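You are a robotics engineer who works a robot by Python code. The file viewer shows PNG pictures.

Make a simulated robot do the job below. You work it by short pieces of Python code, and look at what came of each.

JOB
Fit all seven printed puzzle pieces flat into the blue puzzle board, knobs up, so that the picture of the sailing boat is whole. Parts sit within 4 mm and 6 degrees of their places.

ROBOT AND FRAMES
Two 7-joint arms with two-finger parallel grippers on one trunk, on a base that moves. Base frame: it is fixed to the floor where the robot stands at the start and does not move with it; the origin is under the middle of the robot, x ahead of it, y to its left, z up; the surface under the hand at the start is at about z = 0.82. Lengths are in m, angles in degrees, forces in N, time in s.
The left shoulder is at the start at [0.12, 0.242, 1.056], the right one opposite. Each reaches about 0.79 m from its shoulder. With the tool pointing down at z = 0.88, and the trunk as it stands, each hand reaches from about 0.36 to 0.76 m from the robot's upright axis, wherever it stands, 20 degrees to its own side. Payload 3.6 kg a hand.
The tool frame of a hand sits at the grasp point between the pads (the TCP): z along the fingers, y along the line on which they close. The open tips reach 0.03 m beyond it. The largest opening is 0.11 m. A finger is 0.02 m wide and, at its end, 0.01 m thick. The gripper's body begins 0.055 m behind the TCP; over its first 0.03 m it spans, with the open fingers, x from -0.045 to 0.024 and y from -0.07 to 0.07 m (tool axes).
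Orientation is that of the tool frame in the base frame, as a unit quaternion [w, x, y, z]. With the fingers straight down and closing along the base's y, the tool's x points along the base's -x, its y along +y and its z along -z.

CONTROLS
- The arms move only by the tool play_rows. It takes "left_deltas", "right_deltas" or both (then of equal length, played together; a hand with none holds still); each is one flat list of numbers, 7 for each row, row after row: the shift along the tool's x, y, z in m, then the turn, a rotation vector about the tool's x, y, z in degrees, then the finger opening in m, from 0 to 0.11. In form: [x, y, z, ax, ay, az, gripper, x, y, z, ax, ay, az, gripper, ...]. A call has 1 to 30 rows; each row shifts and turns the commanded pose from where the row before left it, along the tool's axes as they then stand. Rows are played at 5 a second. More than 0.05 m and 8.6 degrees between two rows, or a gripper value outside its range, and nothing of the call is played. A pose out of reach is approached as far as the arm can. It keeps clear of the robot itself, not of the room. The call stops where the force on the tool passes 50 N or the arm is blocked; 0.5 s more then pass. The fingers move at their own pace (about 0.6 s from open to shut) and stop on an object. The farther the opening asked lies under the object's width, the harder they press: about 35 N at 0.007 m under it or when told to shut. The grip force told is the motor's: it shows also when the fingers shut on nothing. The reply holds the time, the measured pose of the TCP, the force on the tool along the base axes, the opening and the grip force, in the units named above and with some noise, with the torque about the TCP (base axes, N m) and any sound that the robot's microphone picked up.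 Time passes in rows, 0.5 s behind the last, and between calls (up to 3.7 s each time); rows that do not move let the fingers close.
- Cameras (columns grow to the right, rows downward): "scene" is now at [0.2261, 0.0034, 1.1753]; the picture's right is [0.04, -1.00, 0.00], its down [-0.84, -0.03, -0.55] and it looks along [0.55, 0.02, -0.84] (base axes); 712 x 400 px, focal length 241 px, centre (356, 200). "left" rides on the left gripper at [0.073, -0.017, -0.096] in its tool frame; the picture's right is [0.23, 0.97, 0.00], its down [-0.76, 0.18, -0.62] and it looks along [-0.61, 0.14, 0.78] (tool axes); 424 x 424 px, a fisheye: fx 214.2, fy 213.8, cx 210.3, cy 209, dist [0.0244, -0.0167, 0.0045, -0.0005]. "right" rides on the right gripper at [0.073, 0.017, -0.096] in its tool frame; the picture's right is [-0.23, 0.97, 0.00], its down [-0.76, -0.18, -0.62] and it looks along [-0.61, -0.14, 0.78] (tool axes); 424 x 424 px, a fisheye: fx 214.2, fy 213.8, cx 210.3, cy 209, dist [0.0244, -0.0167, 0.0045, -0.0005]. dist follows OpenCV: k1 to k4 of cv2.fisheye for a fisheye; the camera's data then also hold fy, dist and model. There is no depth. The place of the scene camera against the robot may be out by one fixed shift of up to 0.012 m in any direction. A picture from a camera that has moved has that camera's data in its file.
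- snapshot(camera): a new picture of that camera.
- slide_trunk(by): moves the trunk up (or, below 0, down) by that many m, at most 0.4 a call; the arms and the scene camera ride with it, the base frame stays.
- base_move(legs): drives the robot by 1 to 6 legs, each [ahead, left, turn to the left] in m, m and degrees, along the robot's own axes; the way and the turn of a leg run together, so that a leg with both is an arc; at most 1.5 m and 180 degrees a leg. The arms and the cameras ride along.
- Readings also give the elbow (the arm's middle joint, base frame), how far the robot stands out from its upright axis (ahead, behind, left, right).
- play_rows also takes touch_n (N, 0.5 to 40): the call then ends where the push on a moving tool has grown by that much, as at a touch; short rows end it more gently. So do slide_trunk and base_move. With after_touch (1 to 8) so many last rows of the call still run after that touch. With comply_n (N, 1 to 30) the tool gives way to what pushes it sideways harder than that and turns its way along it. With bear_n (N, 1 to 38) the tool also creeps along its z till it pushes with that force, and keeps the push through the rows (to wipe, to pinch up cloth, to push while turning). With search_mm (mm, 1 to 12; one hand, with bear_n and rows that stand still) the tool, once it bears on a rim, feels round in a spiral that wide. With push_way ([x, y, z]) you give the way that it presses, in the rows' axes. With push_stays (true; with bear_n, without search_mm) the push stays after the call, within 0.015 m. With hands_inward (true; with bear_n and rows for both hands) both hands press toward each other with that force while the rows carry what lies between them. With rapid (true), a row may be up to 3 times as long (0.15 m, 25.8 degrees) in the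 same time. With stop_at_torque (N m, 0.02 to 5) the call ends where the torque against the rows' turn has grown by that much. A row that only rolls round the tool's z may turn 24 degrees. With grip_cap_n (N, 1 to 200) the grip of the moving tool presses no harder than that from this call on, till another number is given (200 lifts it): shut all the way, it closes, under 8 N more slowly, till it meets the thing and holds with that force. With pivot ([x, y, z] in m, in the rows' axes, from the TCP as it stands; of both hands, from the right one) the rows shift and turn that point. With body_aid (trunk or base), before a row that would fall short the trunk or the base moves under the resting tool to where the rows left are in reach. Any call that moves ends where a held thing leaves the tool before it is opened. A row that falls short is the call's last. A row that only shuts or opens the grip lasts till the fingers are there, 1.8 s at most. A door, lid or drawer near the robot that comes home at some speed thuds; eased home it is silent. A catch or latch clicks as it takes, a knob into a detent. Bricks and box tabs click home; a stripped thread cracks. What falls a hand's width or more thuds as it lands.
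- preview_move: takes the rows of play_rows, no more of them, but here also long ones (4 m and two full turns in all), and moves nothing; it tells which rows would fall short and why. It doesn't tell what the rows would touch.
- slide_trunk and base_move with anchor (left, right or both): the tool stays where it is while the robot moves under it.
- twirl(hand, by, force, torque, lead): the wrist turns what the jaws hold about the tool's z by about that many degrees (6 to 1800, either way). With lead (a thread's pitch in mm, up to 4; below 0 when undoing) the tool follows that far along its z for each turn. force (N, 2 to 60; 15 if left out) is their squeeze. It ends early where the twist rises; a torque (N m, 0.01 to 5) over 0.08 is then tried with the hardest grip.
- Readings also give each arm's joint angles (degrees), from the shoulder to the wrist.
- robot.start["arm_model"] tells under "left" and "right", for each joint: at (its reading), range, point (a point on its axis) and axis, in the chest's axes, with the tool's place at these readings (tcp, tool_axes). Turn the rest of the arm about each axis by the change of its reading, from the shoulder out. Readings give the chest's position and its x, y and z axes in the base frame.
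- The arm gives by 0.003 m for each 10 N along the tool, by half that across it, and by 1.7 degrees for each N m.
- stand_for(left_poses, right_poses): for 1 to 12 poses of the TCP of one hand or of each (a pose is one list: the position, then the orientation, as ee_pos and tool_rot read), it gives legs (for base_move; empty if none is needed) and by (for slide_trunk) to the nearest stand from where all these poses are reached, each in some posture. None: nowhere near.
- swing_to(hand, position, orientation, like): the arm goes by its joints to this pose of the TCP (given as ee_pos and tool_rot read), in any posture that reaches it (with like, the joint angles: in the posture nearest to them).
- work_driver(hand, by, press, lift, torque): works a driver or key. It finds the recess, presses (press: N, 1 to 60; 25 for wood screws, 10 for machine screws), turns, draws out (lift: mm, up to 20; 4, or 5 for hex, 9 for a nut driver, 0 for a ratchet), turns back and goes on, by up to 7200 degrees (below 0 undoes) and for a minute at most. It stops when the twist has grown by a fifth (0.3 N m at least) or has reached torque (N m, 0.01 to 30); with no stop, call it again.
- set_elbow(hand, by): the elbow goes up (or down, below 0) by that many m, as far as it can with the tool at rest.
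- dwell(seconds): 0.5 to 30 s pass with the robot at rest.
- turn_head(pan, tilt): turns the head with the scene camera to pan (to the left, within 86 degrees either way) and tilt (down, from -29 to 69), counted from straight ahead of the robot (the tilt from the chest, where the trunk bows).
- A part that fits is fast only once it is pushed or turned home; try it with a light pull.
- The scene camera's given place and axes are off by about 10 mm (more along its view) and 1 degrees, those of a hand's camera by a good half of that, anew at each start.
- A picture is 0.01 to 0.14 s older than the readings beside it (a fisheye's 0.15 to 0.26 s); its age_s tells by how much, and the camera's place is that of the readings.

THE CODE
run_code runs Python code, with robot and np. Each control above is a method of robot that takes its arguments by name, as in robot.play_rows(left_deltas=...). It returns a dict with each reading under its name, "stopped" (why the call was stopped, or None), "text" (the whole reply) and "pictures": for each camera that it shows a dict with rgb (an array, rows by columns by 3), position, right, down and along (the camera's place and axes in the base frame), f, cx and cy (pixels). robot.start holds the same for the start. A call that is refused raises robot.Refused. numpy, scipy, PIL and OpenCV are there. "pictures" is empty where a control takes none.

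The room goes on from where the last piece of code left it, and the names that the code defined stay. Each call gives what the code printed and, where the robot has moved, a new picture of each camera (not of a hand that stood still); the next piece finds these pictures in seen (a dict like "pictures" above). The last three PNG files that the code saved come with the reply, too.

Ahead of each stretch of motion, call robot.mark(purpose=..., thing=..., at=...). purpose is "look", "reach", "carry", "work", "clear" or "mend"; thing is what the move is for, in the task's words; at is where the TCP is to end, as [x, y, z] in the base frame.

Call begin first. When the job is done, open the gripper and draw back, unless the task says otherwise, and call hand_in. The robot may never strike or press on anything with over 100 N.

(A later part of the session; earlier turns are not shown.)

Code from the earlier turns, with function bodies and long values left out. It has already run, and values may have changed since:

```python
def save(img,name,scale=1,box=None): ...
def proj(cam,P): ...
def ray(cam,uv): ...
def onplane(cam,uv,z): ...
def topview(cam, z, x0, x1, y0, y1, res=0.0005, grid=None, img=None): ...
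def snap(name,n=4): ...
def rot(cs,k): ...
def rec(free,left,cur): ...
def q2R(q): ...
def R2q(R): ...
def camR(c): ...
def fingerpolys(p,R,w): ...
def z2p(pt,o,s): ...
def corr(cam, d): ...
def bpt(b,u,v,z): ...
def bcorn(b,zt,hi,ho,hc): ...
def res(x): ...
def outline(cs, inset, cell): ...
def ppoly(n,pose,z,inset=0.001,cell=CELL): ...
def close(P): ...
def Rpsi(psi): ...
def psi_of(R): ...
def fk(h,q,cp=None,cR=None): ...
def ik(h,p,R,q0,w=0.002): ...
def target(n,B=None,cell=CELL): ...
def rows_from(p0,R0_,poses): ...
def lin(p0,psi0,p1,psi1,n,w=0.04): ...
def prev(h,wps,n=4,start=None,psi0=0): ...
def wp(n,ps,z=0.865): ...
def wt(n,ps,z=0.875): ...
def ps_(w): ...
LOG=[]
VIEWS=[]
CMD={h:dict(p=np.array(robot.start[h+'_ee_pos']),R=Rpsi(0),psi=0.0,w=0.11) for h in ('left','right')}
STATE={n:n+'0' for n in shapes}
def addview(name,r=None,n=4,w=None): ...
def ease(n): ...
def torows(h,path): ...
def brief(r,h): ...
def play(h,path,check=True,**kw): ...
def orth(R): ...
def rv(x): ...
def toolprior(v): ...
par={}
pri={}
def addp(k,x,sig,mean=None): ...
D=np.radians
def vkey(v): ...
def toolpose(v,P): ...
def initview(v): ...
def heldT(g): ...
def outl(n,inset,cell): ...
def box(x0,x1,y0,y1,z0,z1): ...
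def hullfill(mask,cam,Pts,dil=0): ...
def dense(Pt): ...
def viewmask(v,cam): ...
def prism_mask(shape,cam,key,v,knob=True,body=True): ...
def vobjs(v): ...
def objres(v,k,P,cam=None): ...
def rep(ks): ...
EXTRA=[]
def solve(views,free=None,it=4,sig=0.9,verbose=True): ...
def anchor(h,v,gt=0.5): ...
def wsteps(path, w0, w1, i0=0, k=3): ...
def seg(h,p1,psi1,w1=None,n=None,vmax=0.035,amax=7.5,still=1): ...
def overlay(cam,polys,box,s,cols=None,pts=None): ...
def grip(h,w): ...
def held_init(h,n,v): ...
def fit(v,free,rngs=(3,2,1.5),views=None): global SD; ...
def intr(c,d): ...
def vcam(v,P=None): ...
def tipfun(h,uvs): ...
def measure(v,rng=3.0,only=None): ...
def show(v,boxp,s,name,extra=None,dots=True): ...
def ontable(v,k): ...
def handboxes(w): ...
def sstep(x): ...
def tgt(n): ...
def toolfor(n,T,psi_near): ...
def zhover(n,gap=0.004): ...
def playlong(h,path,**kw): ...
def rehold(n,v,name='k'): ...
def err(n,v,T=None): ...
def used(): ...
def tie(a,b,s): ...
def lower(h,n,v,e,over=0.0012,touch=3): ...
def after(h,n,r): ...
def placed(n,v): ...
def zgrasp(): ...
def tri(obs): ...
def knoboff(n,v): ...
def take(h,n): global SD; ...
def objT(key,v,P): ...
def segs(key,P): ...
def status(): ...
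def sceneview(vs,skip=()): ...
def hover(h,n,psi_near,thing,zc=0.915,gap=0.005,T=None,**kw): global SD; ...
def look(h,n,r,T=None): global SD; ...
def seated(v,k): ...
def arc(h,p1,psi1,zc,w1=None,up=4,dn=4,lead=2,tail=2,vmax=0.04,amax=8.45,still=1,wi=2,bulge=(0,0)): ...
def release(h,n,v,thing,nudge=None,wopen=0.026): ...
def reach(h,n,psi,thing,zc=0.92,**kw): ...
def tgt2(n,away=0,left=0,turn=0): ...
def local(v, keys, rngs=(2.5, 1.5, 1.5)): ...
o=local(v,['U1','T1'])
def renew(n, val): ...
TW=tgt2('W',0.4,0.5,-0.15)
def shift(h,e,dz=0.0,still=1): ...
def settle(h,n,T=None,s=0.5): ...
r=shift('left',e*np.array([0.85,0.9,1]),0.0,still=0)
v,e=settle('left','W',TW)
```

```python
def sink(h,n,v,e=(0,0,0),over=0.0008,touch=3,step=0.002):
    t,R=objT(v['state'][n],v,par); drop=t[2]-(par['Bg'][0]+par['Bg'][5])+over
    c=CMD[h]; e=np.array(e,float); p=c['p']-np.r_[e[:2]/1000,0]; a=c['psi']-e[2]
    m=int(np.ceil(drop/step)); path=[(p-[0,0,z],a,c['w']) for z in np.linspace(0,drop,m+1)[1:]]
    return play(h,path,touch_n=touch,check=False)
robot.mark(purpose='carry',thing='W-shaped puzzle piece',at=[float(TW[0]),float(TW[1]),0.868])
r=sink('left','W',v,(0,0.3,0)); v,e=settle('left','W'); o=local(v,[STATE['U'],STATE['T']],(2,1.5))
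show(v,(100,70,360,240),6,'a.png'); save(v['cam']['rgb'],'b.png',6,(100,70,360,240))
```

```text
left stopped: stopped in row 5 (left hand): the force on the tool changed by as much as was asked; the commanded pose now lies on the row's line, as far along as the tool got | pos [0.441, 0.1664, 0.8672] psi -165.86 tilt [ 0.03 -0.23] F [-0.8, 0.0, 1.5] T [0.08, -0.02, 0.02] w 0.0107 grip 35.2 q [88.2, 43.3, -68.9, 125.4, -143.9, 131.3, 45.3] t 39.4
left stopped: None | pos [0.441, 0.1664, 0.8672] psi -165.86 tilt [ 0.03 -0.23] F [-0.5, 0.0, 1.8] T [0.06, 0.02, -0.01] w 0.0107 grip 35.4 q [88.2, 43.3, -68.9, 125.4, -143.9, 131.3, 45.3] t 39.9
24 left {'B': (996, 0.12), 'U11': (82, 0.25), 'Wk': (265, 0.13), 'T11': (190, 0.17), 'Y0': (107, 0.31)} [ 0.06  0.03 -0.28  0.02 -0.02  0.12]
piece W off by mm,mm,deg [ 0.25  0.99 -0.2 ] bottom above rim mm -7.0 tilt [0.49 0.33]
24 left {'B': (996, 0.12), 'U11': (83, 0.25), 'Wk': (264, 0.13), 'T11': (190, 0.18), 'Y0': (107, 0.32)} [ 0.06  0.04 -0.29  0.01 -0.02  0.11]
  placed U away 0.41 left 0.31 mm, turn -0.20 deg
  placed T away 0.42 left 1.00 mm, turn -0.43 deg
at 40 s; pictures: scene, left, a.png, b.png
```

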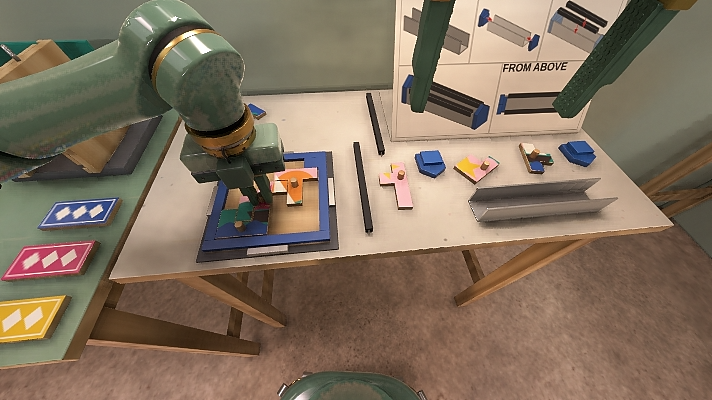

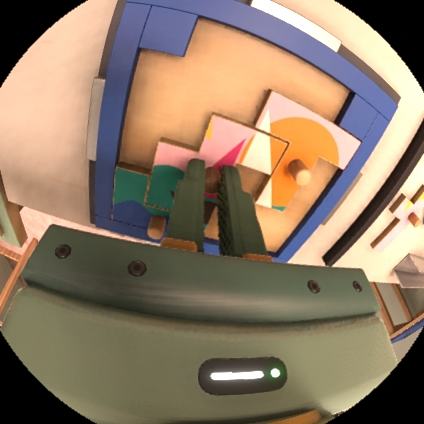

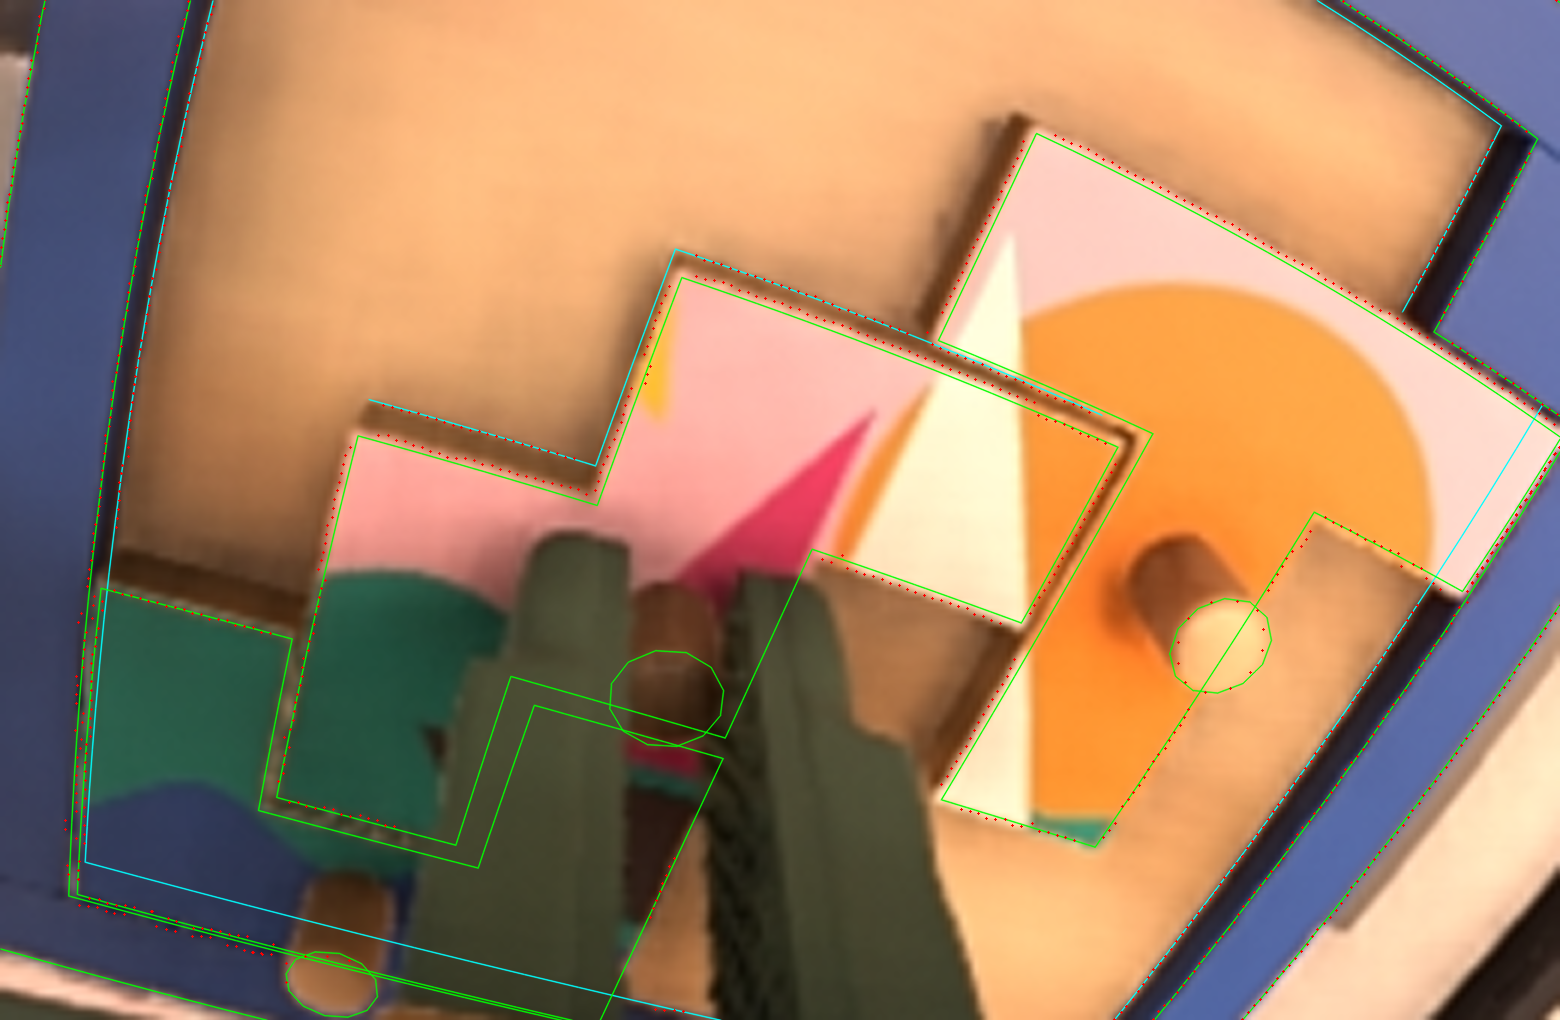

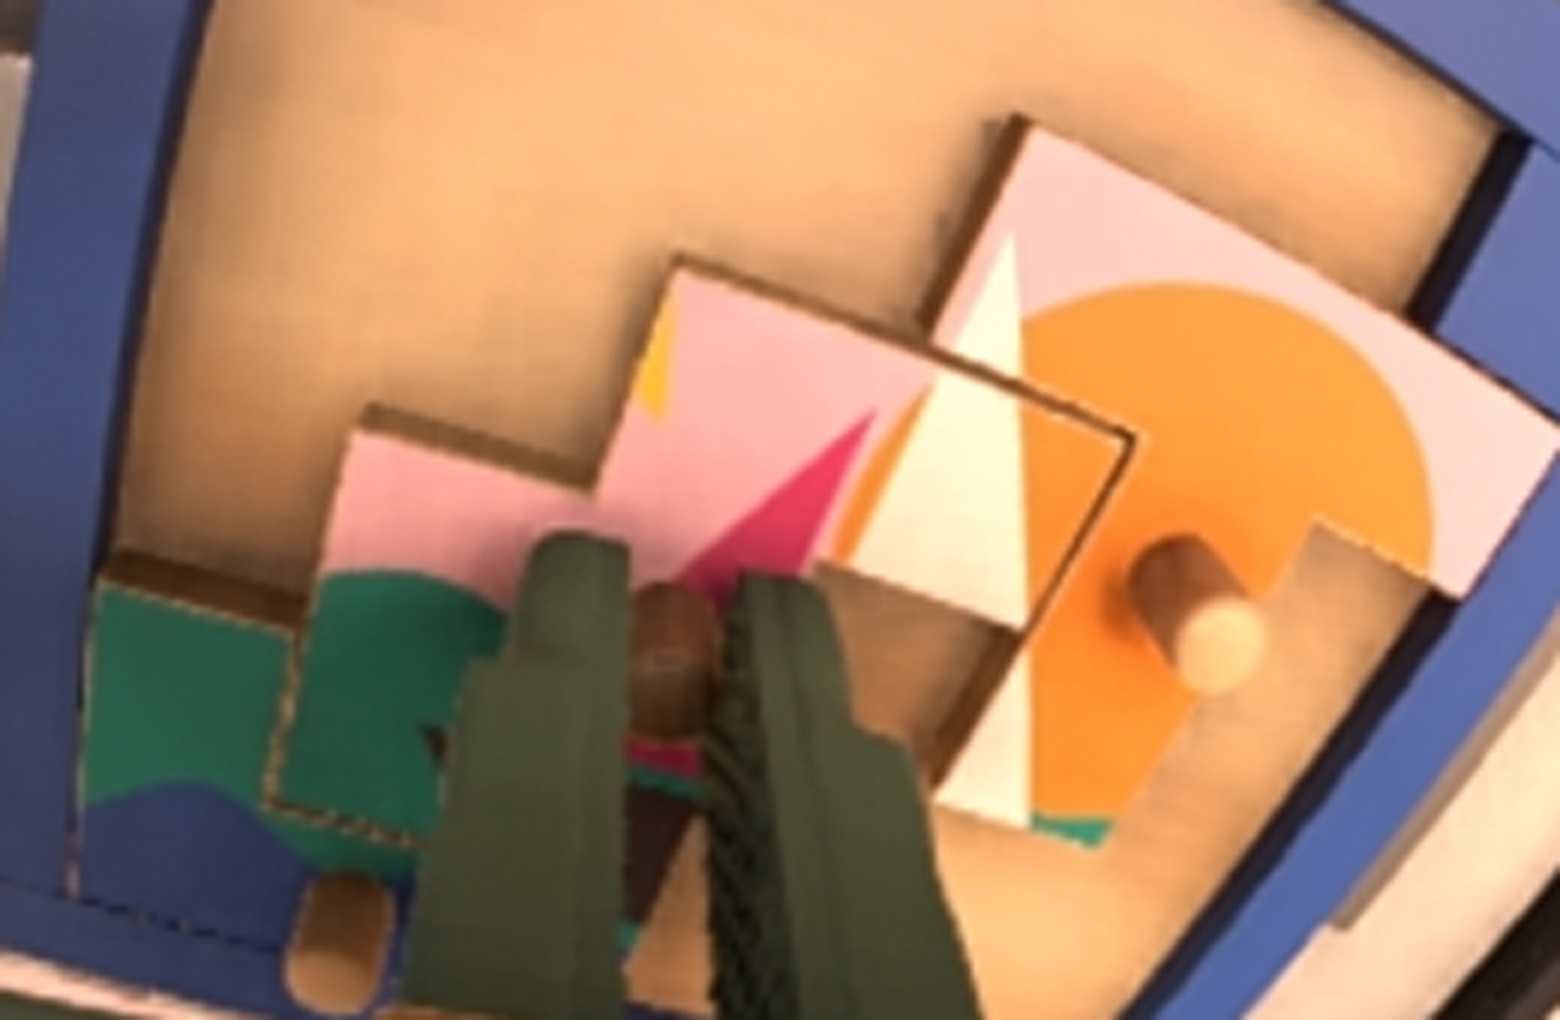

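```python
EXTRA.append(seated(v,'Wk')); SD=solve(used(),it=2,verbose=1); status(); err('W',v); rep(['Pg','Bg','L0'])
keep=dict(CMD['left']); anchor('left',v,0.0); g=par['L0']
for ps in (350,358,364):
    path=arc('left',[g[0],g[1],zgrasp()],ps,0.92,w1=0.032,dn=5,tail=3,still=0); print(ps,len(path),robot.preview_move(left_deltas=torows('left',path))['text'])
CMD['left']=keep
c=vcam(VIEWS[15]); print(onplane(c,np.array([[2,191.],[45,215]]),0.819)); c=vcam(VIEWS[0]); print(onplane(c,z2p([(420,217),(862,197)],(0,0),2.2),0.819))
```

```text
24 left {'B': (996, 0.12), 'U11': (83, 0.26), 'Wk': (264, 0.15), 'T11': (190, 0.17), 'Y0': (107, 0.26)} [-0.24  0.06 -0.13  0.05 -0.01  0.08]
  placed U away 0.37 left 0.32 mm, turn -0.14 deg
  placed T away 0.45 left 0.86 mm, turn -0.40 deg
piece W off by mm,mm,deg [ 0.33  1.01 -0.12] bottom above rim mm -6.7 tilt [0.16 0.27]
Pg [0.82794, 0.00864, 0.02596, 0.00137, 0.00059, 0.00565, 0.01514] sd [0.00096, 9e-05, 4e-05, 3e-05, 3e-05, 8e-05, 0.00012]
Bg [0.83552, 0.07882, 0.09382, 0.05291, 0.00735, 0.00185] sd [0.00096, 8e-05, 9e-05, 6e-05, 7e-05, 0.0001]
L0 [0.67813, 0.28015, -0.5962] sd [0.00029, 0.00029, 0.00242]
anchor [-0.77  0.24  0.18] -0.0 [-0.13 -0.01  0.  ]
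350 26 every row is in reach
358 27 every row is in reach
364 28 every row is in reach
[[ 0.8024 -0.0275  0.819 ]
 [ 0.8005  0.0358  0.819 ]]
[[ 0.7375  0.4236  0.819 ]
 [ 0.8084 -0.0673  0.819 ]]
at 40 s; pictures: scene
```

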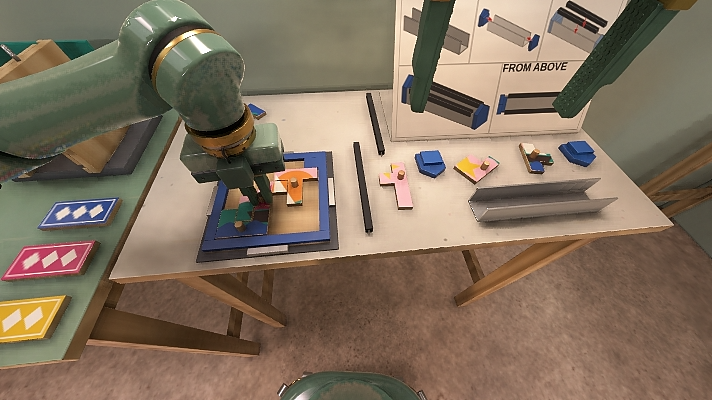

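```python
def release(h,n,v,thing,nudge=None,wopen=0.026):
    anchor(h,v,0.0); placed(n,v); p=CMD[h]['p']
    robot.mark(purpose='clear',thing=thing,at=[float(p[0]),float(p[1]),float(p[2]+0.04)])
    if nudge is None: return grip(h,wopen)
    d=np.r_[nudge[0],nudge[1],0]/1000; a=CMD[h]['psi']+nudge[2]; par[n+'1']+=[d[0],d[1],D(nudge[2])]; pri[n+'1'][0][:]=par[n+'1']
    d[2]=0.0002
    return play(h,[(p+d,a,0.0),(p+d,a,0.0),(p+d,a,wopen)],check=False)
def rest(h,s=0.5):
    r=robot.dwell(seconds=s); LOG.append((h,dict(CMD[h]),r)); return r
def reach(h,n,psi,thing,zc=0.92,**kw):
    g=par[n+'0']; P1=[g[0],g[1],zgrasp()+kw.pop('dz',0)]
    robot.mark(purpose='reach',thing=thing,at=[float(x) for x in P1])
    r=playlong(h,arc(h,P1,psi,zc,w1=0.032,dn=5,tail=3,still=0,**kw)); v=addview(h,r); vs=addview('scene'); initview(v)
    fit(v,[vkey(v),n+'0']); knoboff(n,v); p,R=toolpose(v,par)
    show(v,(20,20,400,250),4,'a.png',extra=fingerpolys(p,R,v['w'])); return v,vs
r=release('left','W',v,'W-shaped puzzle piece',nudge=(0.0,-0.55,0.05))
v,vs=reach('left','L',358,'L-shaped puzzle piece',dz=0.0005); print(LOG[-1][2]['text'][-300:])
keep={k:par[k].copy() for k in vs['state'].values() if k[1]=='1'}
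sceneview(vs,('L0',)); status(); show(vs,(195,140,345,265),8,'b.png'); par.update(keep)
```

```text
anchor [-0.77  0.24  0.18] -0.0 [-0.13 -0.01  0.  ]
left stopped: None | pos [0.441, 0.166, 0.8672] psi -165.86 tilt [ 0.03 -0.23] F [0.1, -0.7, 0.2] T [-0.01, -0.02, 0.02] w 0.0256 grip 0.0 q [88.2, 43.2, -68.9, 125.4, -143.9, 131.4, 45.3] t 40.9
left stopped: None | pos [0.6779, 0.2806, 0.8624] psi -2.52 tilt [-0.   -0.11] F [0.1, 0.7, -0.3] T [0.01, 0.0, -0.03] w 0.0317 grip 0.1 q [96.9, 29.1, -69.7, 55.7, -147.3, 121.2, 159.8] t 47.0
25 left {'L0': (265, 0.18)} [-0.   -0.   -0.85  0.03  0.02 -0.  ]
knob base in the tool frame, mm [-0.02  2.1  33.33]
s z of: [340.0, -20.0]
trunk travel left (down, up): [-0.175, 0.588]
robot x, y, heading: [0.0016, 0.0022, 0.2]
stands out: [0.728, 0.27, 0.442, 0.438]
chest position: [0.1027, 0.0, 1.062]
chest axes: [[0.9594, 0.0, -0.2822], [0.0, 1.0, -0.0001], [0.2822, 0.0001, 0.9594]]
head pan, tilt: [2.2, 56.8]
26 scene {'B': (518, 0.14), 'U11': (95, 0.22), 'W1': (79, 0.25), 'T11': (78, 0.2), 'Y0': (84, 0.22), 'P0': (64, 0.17), 't0': (75, 0.2)} [ 0.1   0.1   0.02  0.02 -0.   -0.01]
  placed U away 0.46 left 0.29 mm, turn -0.16 deg
  placed W away -0.24 left -0.46 mm, turn -0.52 deg
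  placed T away 0.22 left 0.32 mm, turn -0.47 deg
at 47 s; pictures: scene, left, a.png, b.png
```

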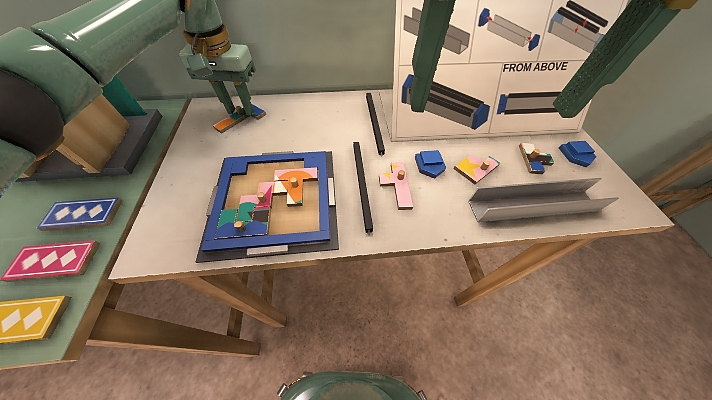

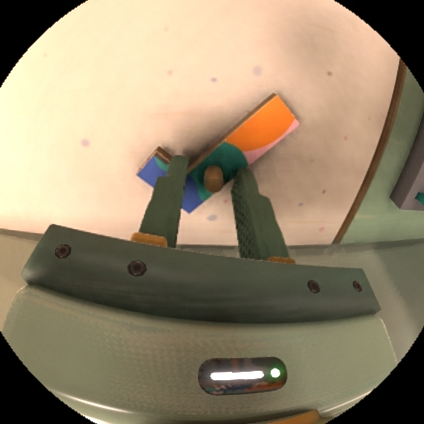

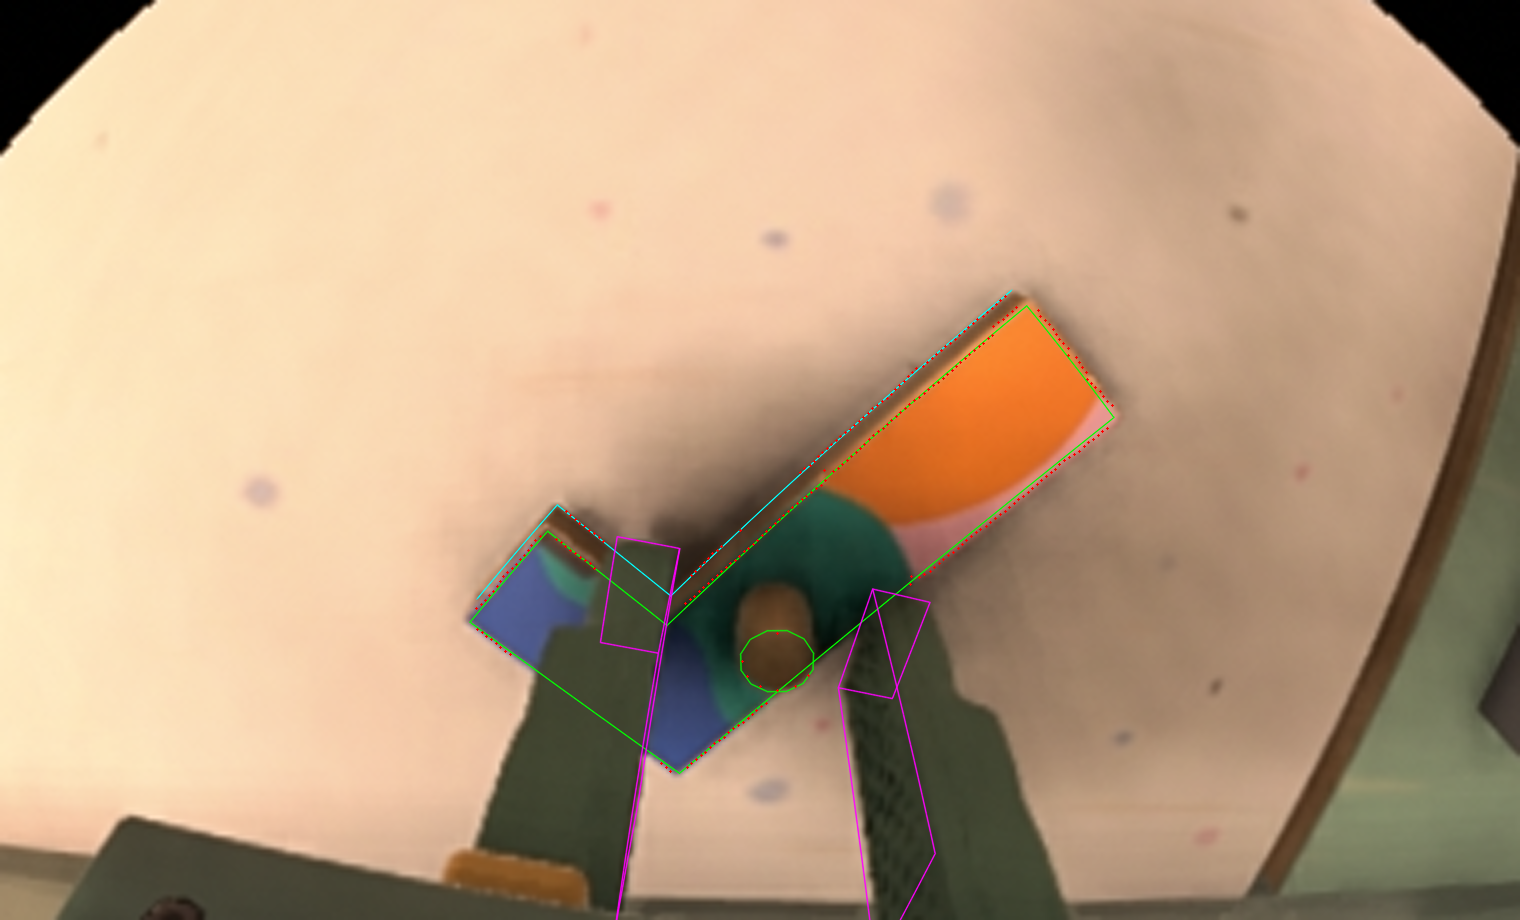

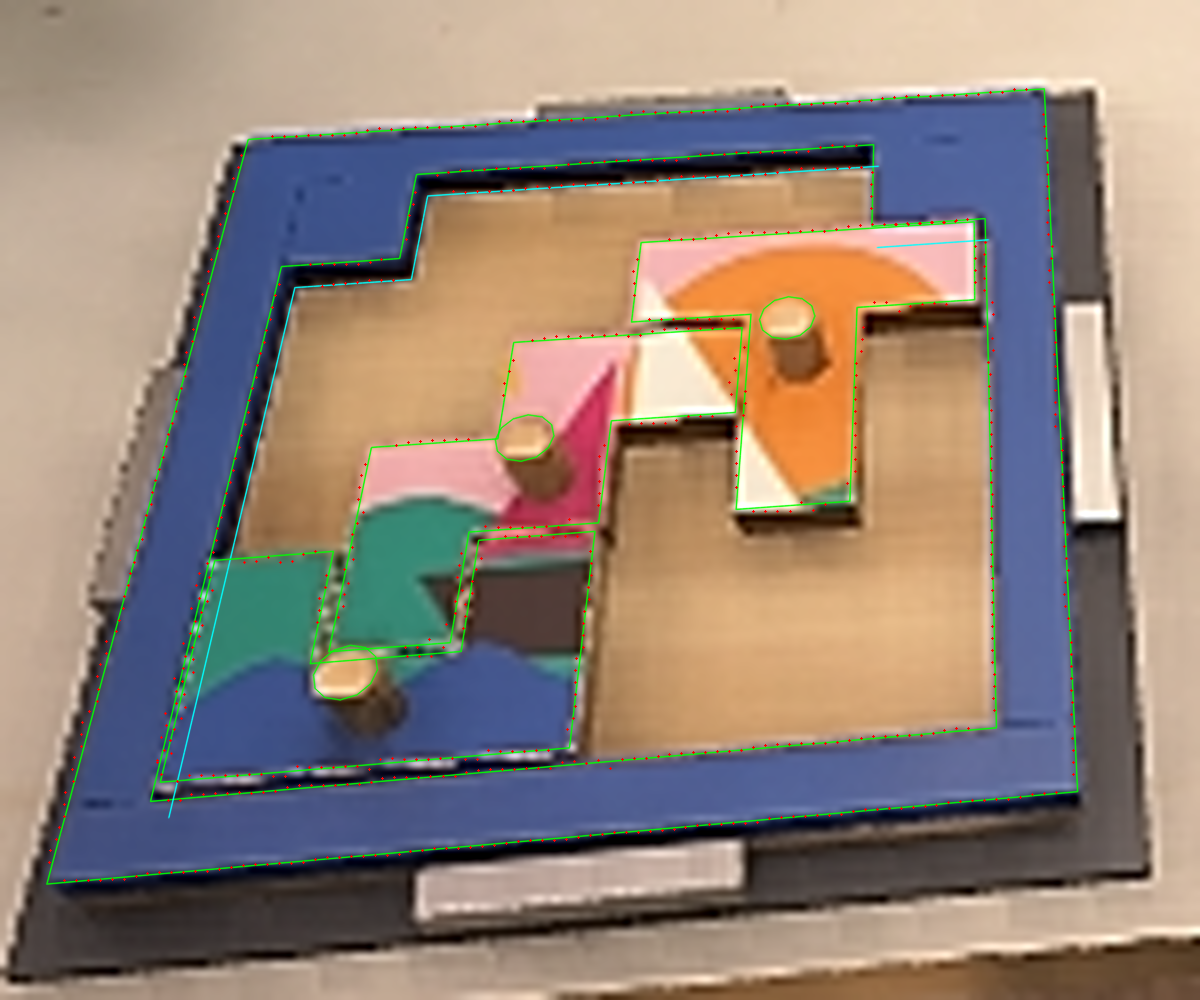

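```python
def take(h,n,d=None):
    global SD
    if d is None: r=grip(h,0.0)
    else:
        c=CMD[h]; p=c['p']+c['R']@np.array(d); r=play(h,[(p,c['psi'],c['w']),(p,c['psi'],0.0),(p,c['psi'],0.0),(p,c['psi'],0.0)],check=False)
    v=addview(h,r); held_init(h,n,v); k=n+'h'; pri[k][1][2]=0.003
    EXTRA.append(ontable(v,k)); fit(v,[vkey(v),k]); SD=solve(used(),it=2,verbose=2); rep(['m_'+h,k,'Pg','B','Bg']); return v
VIEWS[25].pop('meas')
v=take('left','L',(0,0.0019,0.0009)); show(v,(120,80,320,240),7,'a.png'); anchor('left',v); status()
```

```text
left stopped: None | pos [0.6787, 0.2805, 0.8615] psi -2.52 tilt [-0.   -0.11] F [1.0, 0.5, 0.0] T [0.04, -0.02, -0.03] w 0.0103 grip 34.9 q [97.0, 29.2, -69.7, 55.3, -147.2, 121.2, 159.5] t 48.1
27 left {'Lh': (274, 0.17)} [-0.    0.   -0.02  0.05  0.02  0.  ]
26 scene {'B': (518, 0.15), 'U11': (95, 0.24), 'W1': (79, 0.26), 'T11': (78, 0.21), 'Y0': (84, 0.22), 'P0': (64, 0.17), 't0': (75, 0.22)} [ 0.07  0.1   0.    0.02 -0.   -0.01]
27 left {'Lh': (274, 0.16)} [ 0.    0.   -0.03  0.05  0.02 -0.  ]
m_left [-0.00111, 0.00212, 0.00445, -0.00677, 0.01522, 0.00287, 0.00144, -0.00102, 1.05394, -9e-05, -0.00169] sd [0.00015, 0.00059, 0.00076, 0.00153, 0.0018, 0.00098, 0.00143, 0.00063, 0.38925, 0.30483, 0.00086]
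Lh [0.00072, -7e-05, 0.03309, -0.55274, 0.00059, -0.00074] sd [0.00019, 0.00015, 0.00092, 0.00301, 0.00304, 0.00319]
Pg [0.82793, 0.00861, 0.02596, 0.00138, 0.0006, 0.00564, 0.01519] sd [0.00092, 9e-05, 3e-05, 3e-05, 3e-05, 8e-05, 0.00012]
B [0.45497, 0.15419, 0.14555] sd [0.00012, 0.00012, 0.00106]
Bg [0.83552, 0.07882, 0.09382, 0.05291, 0.00734, 0.00183] sd [0.00091, 8e-05, 9e-05, 6e-05, 7e-05, 9e-05]
anchor [ 0.94 -1.76  1.68] -0.42 [-0.03  0.01  0.  ]
  placed U away 0.38 left 0.30 mm, turn -0.12 deg
  placed W away -0.18 left -0.27 mm, turn -0.49 deg
  placed T away 0.45 left 0.85 mm, turn -0.40 deg
at 48 s; pictures: scene, left, a.png
```

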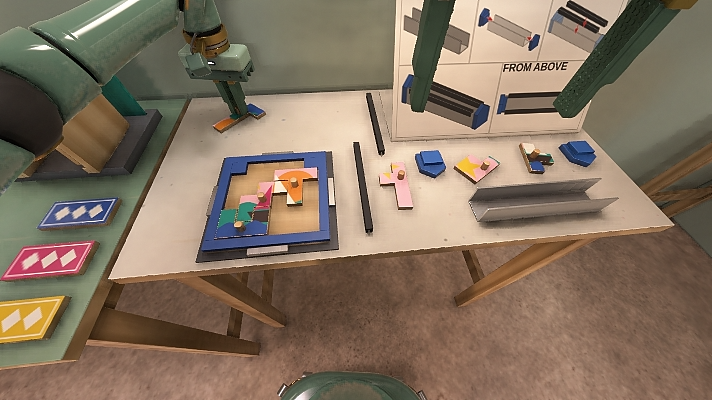

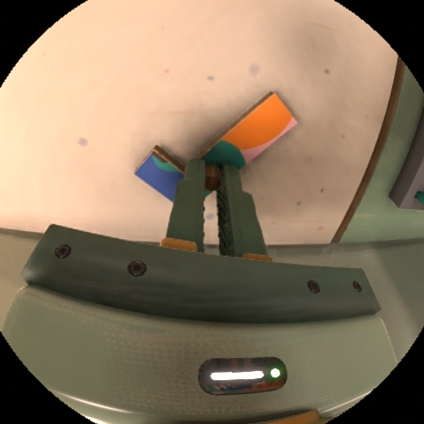

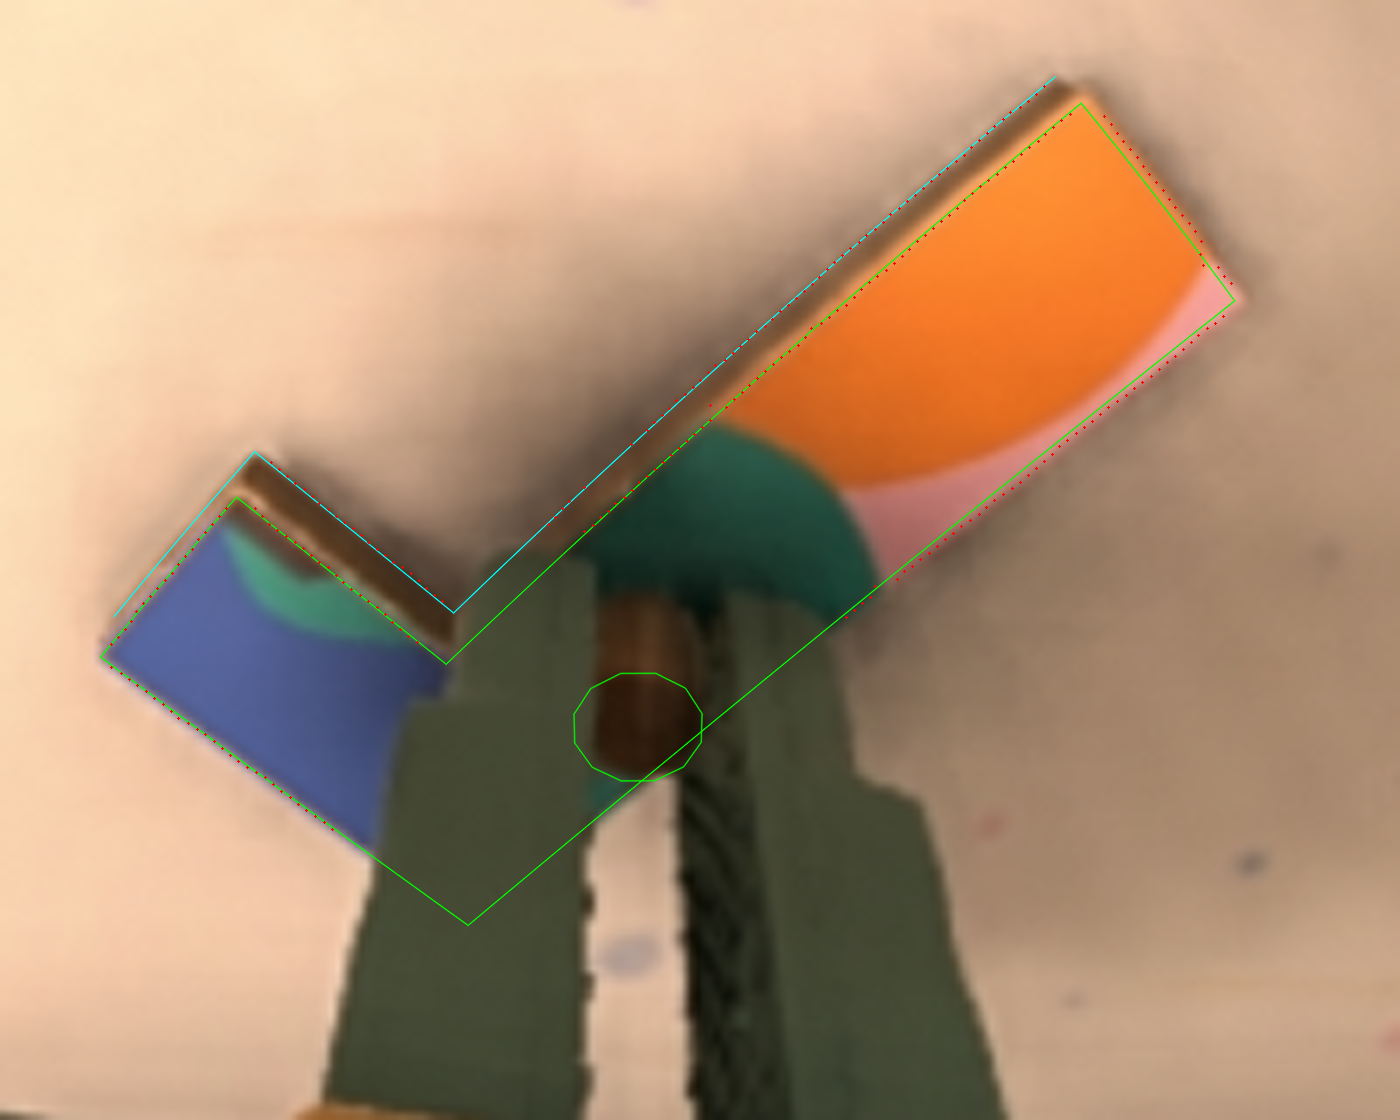

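```python
def hover(h,n,psi_near,thing,zc=0.915,gap=0.005,T=None,**kw):
    T=tgt(n) if T is None else T
    xy,a=toolfor(n,T,psi_near); z=zhover(n,gap); print('aim',xy,a,z)
    robot.mark(purpose='carry',thing=thing,at=[float(xy[0]),float(xy[1]),float(z-gap-0.0066)])
    r=playlong(h,arc(h,np.r_[xy,z],a,zc,still=0,**kw)); r=rest(h); return look(h,n,r,T)
TL=tgt2('L',-0.05,0.1,0)
v,e=hover('left','L',220,'L-shaped puzzle piece',gap=0.0055,T=TL)
show(v,(60,0,400,250),4.5,'a.png')
```

```text
aim [0.4253 0.0839] 220.00908721891085 0.8827213532042215
left stopped: None | pos [0.425, 0.0832, 0.8816] psi -139.87 tilt [0.07 0.15] F [0.4, 0.0, 0.1] T [0.0, 0.01, 0.0] w 0.0103 grip 35.2 q [103.4, 29.5, -83.7, 121.8, -129.2, 117.7, 92.7] t 53.0
28 left {'B': (628, 0.13), 'U11': (244, 0.17), 'Lk': (257, 0.14), 'W1': (292, 0.22), 'T11': (278, 0.34), 'Y0': (144, 0.32), 'P0': (48, 0.35), 't0': (38, 0.41)} [ 0.25  0.01 -0.49  0.06 -0.05 -0.02]
Lh [0.00072, -7e-05, 0.03309, -0.55274, 0.00059, -0.00074] sd 
Lk [0.00096, 2e-05, 0.03303, -0.55329, 0.0012, 0.00565] sd [0.00015, 0.00011, 0.00025, 0.00349, 0.0046, 0.01053]
piece L off by mm,mm,deg [ 0.04 -0.53  0.03] bottom above rim mm 4.7 tilt [-0.26 -0.39]
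28 left {'B': (628, 0.13), 'U11': (244, 0.14), 'Lk': (257, 0.14), 'W1': (292, 0.13), 'T11': (278, 0.18), 'Y0': (144, 0.31), 'P0': (48, 0.28), 't0': (38, 0.28)} [ 0.25 -0.   -0.43  0.06 -0.03 -0.03]
m_left [-0.00109, 0.00216, 0.0044, -0.00731, 0.01546, 0.00304, 0.0017, -0.00095, 1.13216, 0.20124, -0.00152] sd [0.00014, 0.00057, 0.00073, 0.00142, 0.00164, 0.00095, 0.00138, 0.00061, 0.34859, 0.27628, 0.00083]
Lk [0.00098, 2e-05, 0.03302, -0.55414, 0.00118, 0.0032] sd [0.00021, 0.00014, 0.00089, 0.0035, 0.00496, 0.00888]
B [0.45495, 0.15419, 0.14553] sd [0.00012, 0.00012, 0.00102]
  placed U away 0.40 left 0.36 mm, turn -0.09 deg
  placed W away -0.14 left -0.12 mm, turn -0.15 deg
  placed T away 0.38 left 0.69 mm, turn -0.36 deg
piece L off by mm,mm,deg [ 0.04 -0.52 -0.03] bottom above rim mm 4.8 tilt [-0.13 -0.29]
at 54 s; pictures: scene, left, a.png
```

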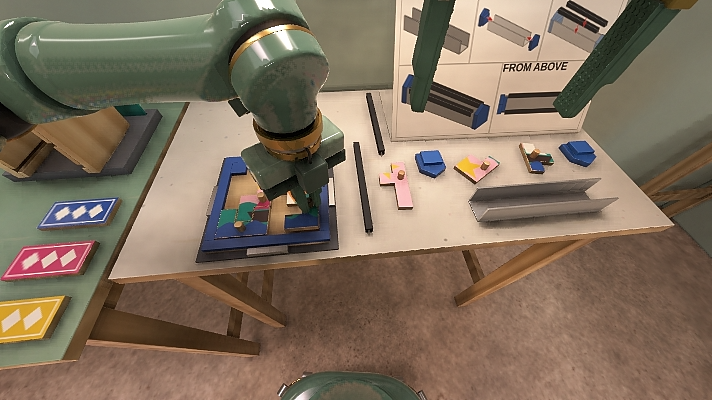

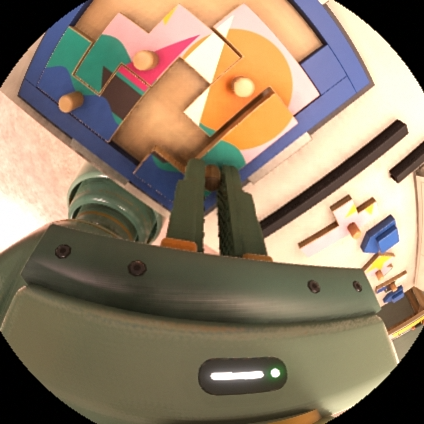

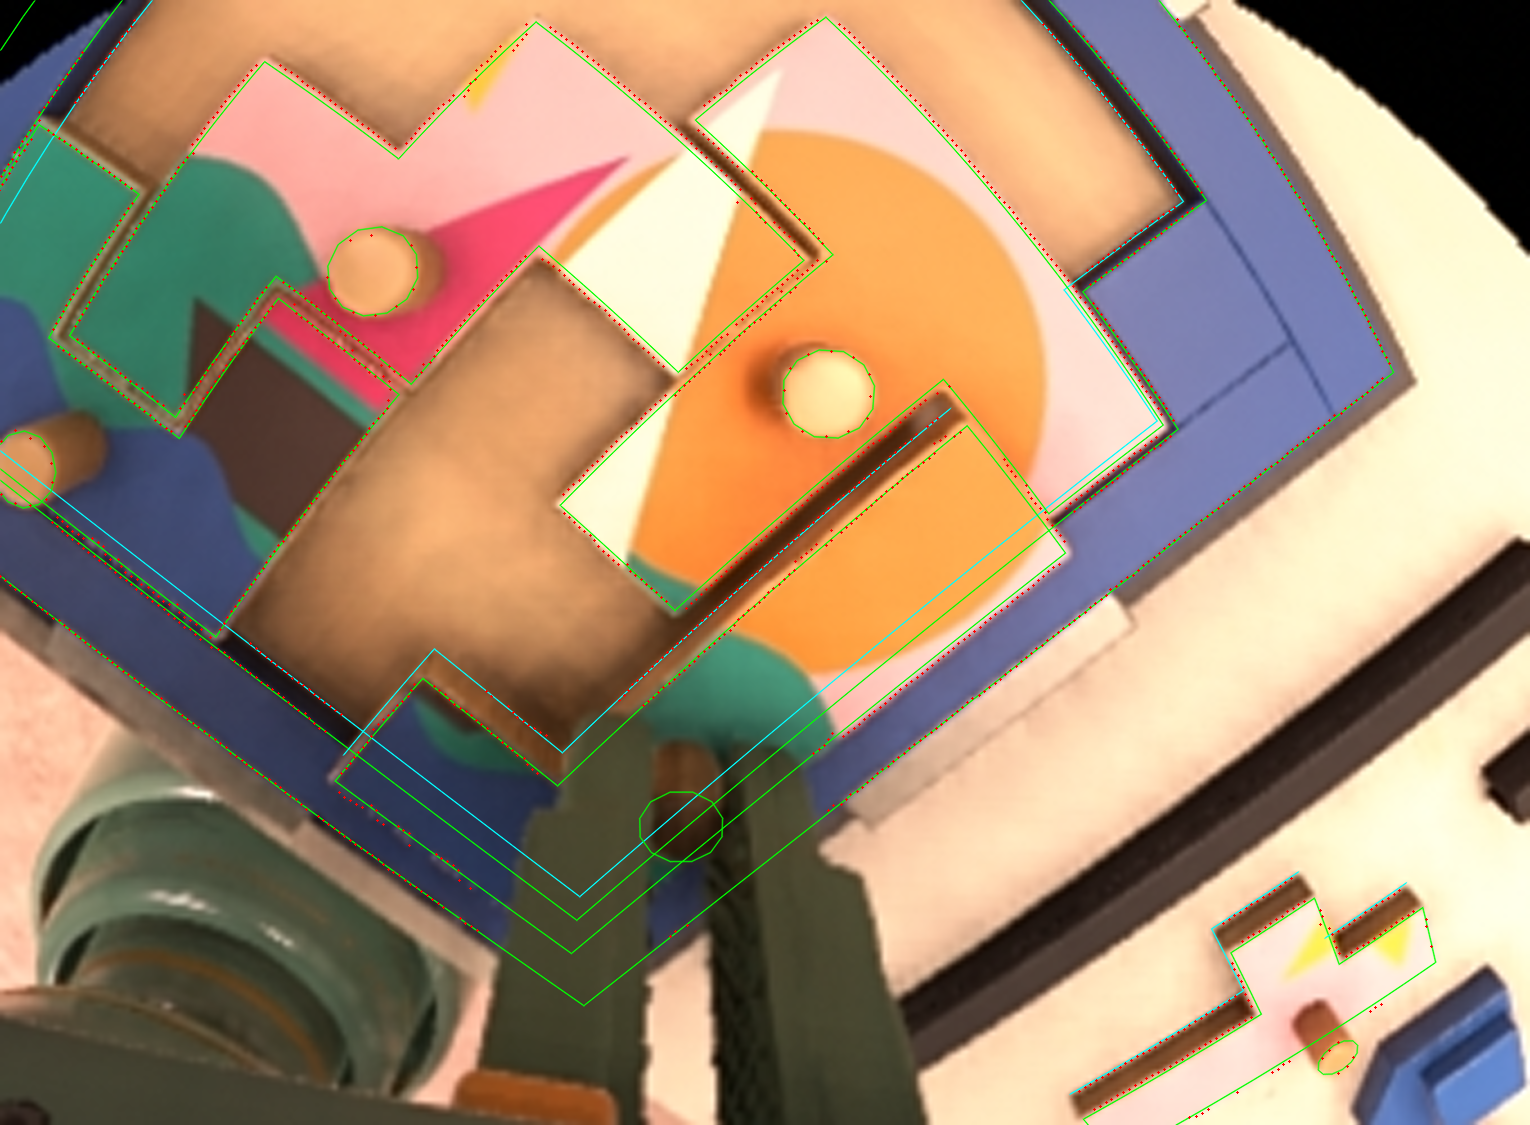

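```python
def sink(h,n,v,e=(0,0,0),over=0.0008,touch=2.5):
    t,R=objT(v['state'][n],v,par); drop=t[2]-(par['Bg'][0]+par['Bg'][5])+over
    top=drop-over-par['Pg'][1]   # way down to the neighbours' tops
    c=CMD[h]; e=np.array(e,float); p=c['p']-np.r_[e[:2]/1000,0]; a=c['psi']-e[2]
    zs=[min(0.001,max(0,top*0.4))]
    while zs[-1]<drop-1e-6: zs.append(min(drop,zs[-1]+(0.0013 if zs[-1]<top+0.001 else 0.0022)))
    return play(h,[(p-[0,0,z],a,c['w']) for z in zs],touch_n=touch,check=False)
r=sink('left','L',v,e); v,e=settle('left','L'); o=local(v,[STATE[n] for n in 'UWT'],(2,1.5))
show(v,(60,0,360,240),5,'a.png'); save(v['cam']['rgb'],'b.png',5,(40,0,340,240))
```

```text
left stopped: stopped in row 8 (left hand): the force on the tool changed by as much as was asked; the commanded pose now lies on the row's line, as far along as the tool got | pos [0.425, 0.0841, 0.8712] psi -139.87 tilt [0.11 0.04] F [0.3, 0.2, 1.2] T [0.01, 0.02, 0.0] w 0.0103 grip 34.7 q [102.1, 29.7, -84.6, 121.8, -130.4, 116.6, 93.1] t 55.9
left stopped: None | pos [0.4251, 0.0841, 0.8712] psi -139.87 tilt [0.11 0.04] F [-0.2, -0.3, 2.4] T [-0.01, 0.04, -0.02] w 0.0103 grip 34.8 q [102.1, 29.7, -84.6, 121.8, -130.4, 116.6, 93.1] t 56.4
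29 left {'B': (618, 0.17), 'U11': (255, 0.14), 'Lk': (275, 0.14), 'W1': (315, 0.17), 'T11': (233, 0.21), 'Y0': (146, 0.28), 'P0': (43, 0.23), 't0': (37, 0.17)} [-0.28 -0.15 -0.48  0.07  0.03  0.02]
piece L off by mm,mm,deg [ 0.33 -0.18  0.01] bottom above rim mm -7.1 tilt [ 0.15 -0.08]
29 left {'B': (615, 0.15), 'U11': (255, 0.15), 'Lk': (275, 0.14), 'W1': (315, 0.16), 'T11': (236, 0.13), 'Y0': (147, 0.28), 'P0': (43, 0.27), 't0': (36, 0.16)} [-0.35 -0.22 -0.52  0.09  0.    0.01]
  placed U away 0.41 left 0.34 mm, turn -0.16 deg
  placed W away -0.21 left -0.17 mm, turn -0.05 deg
  placed T away 0.27 left 0.47 mm, turn -0.35 deg
at 56 s; pictures: scene, left, a.png, b.png
```

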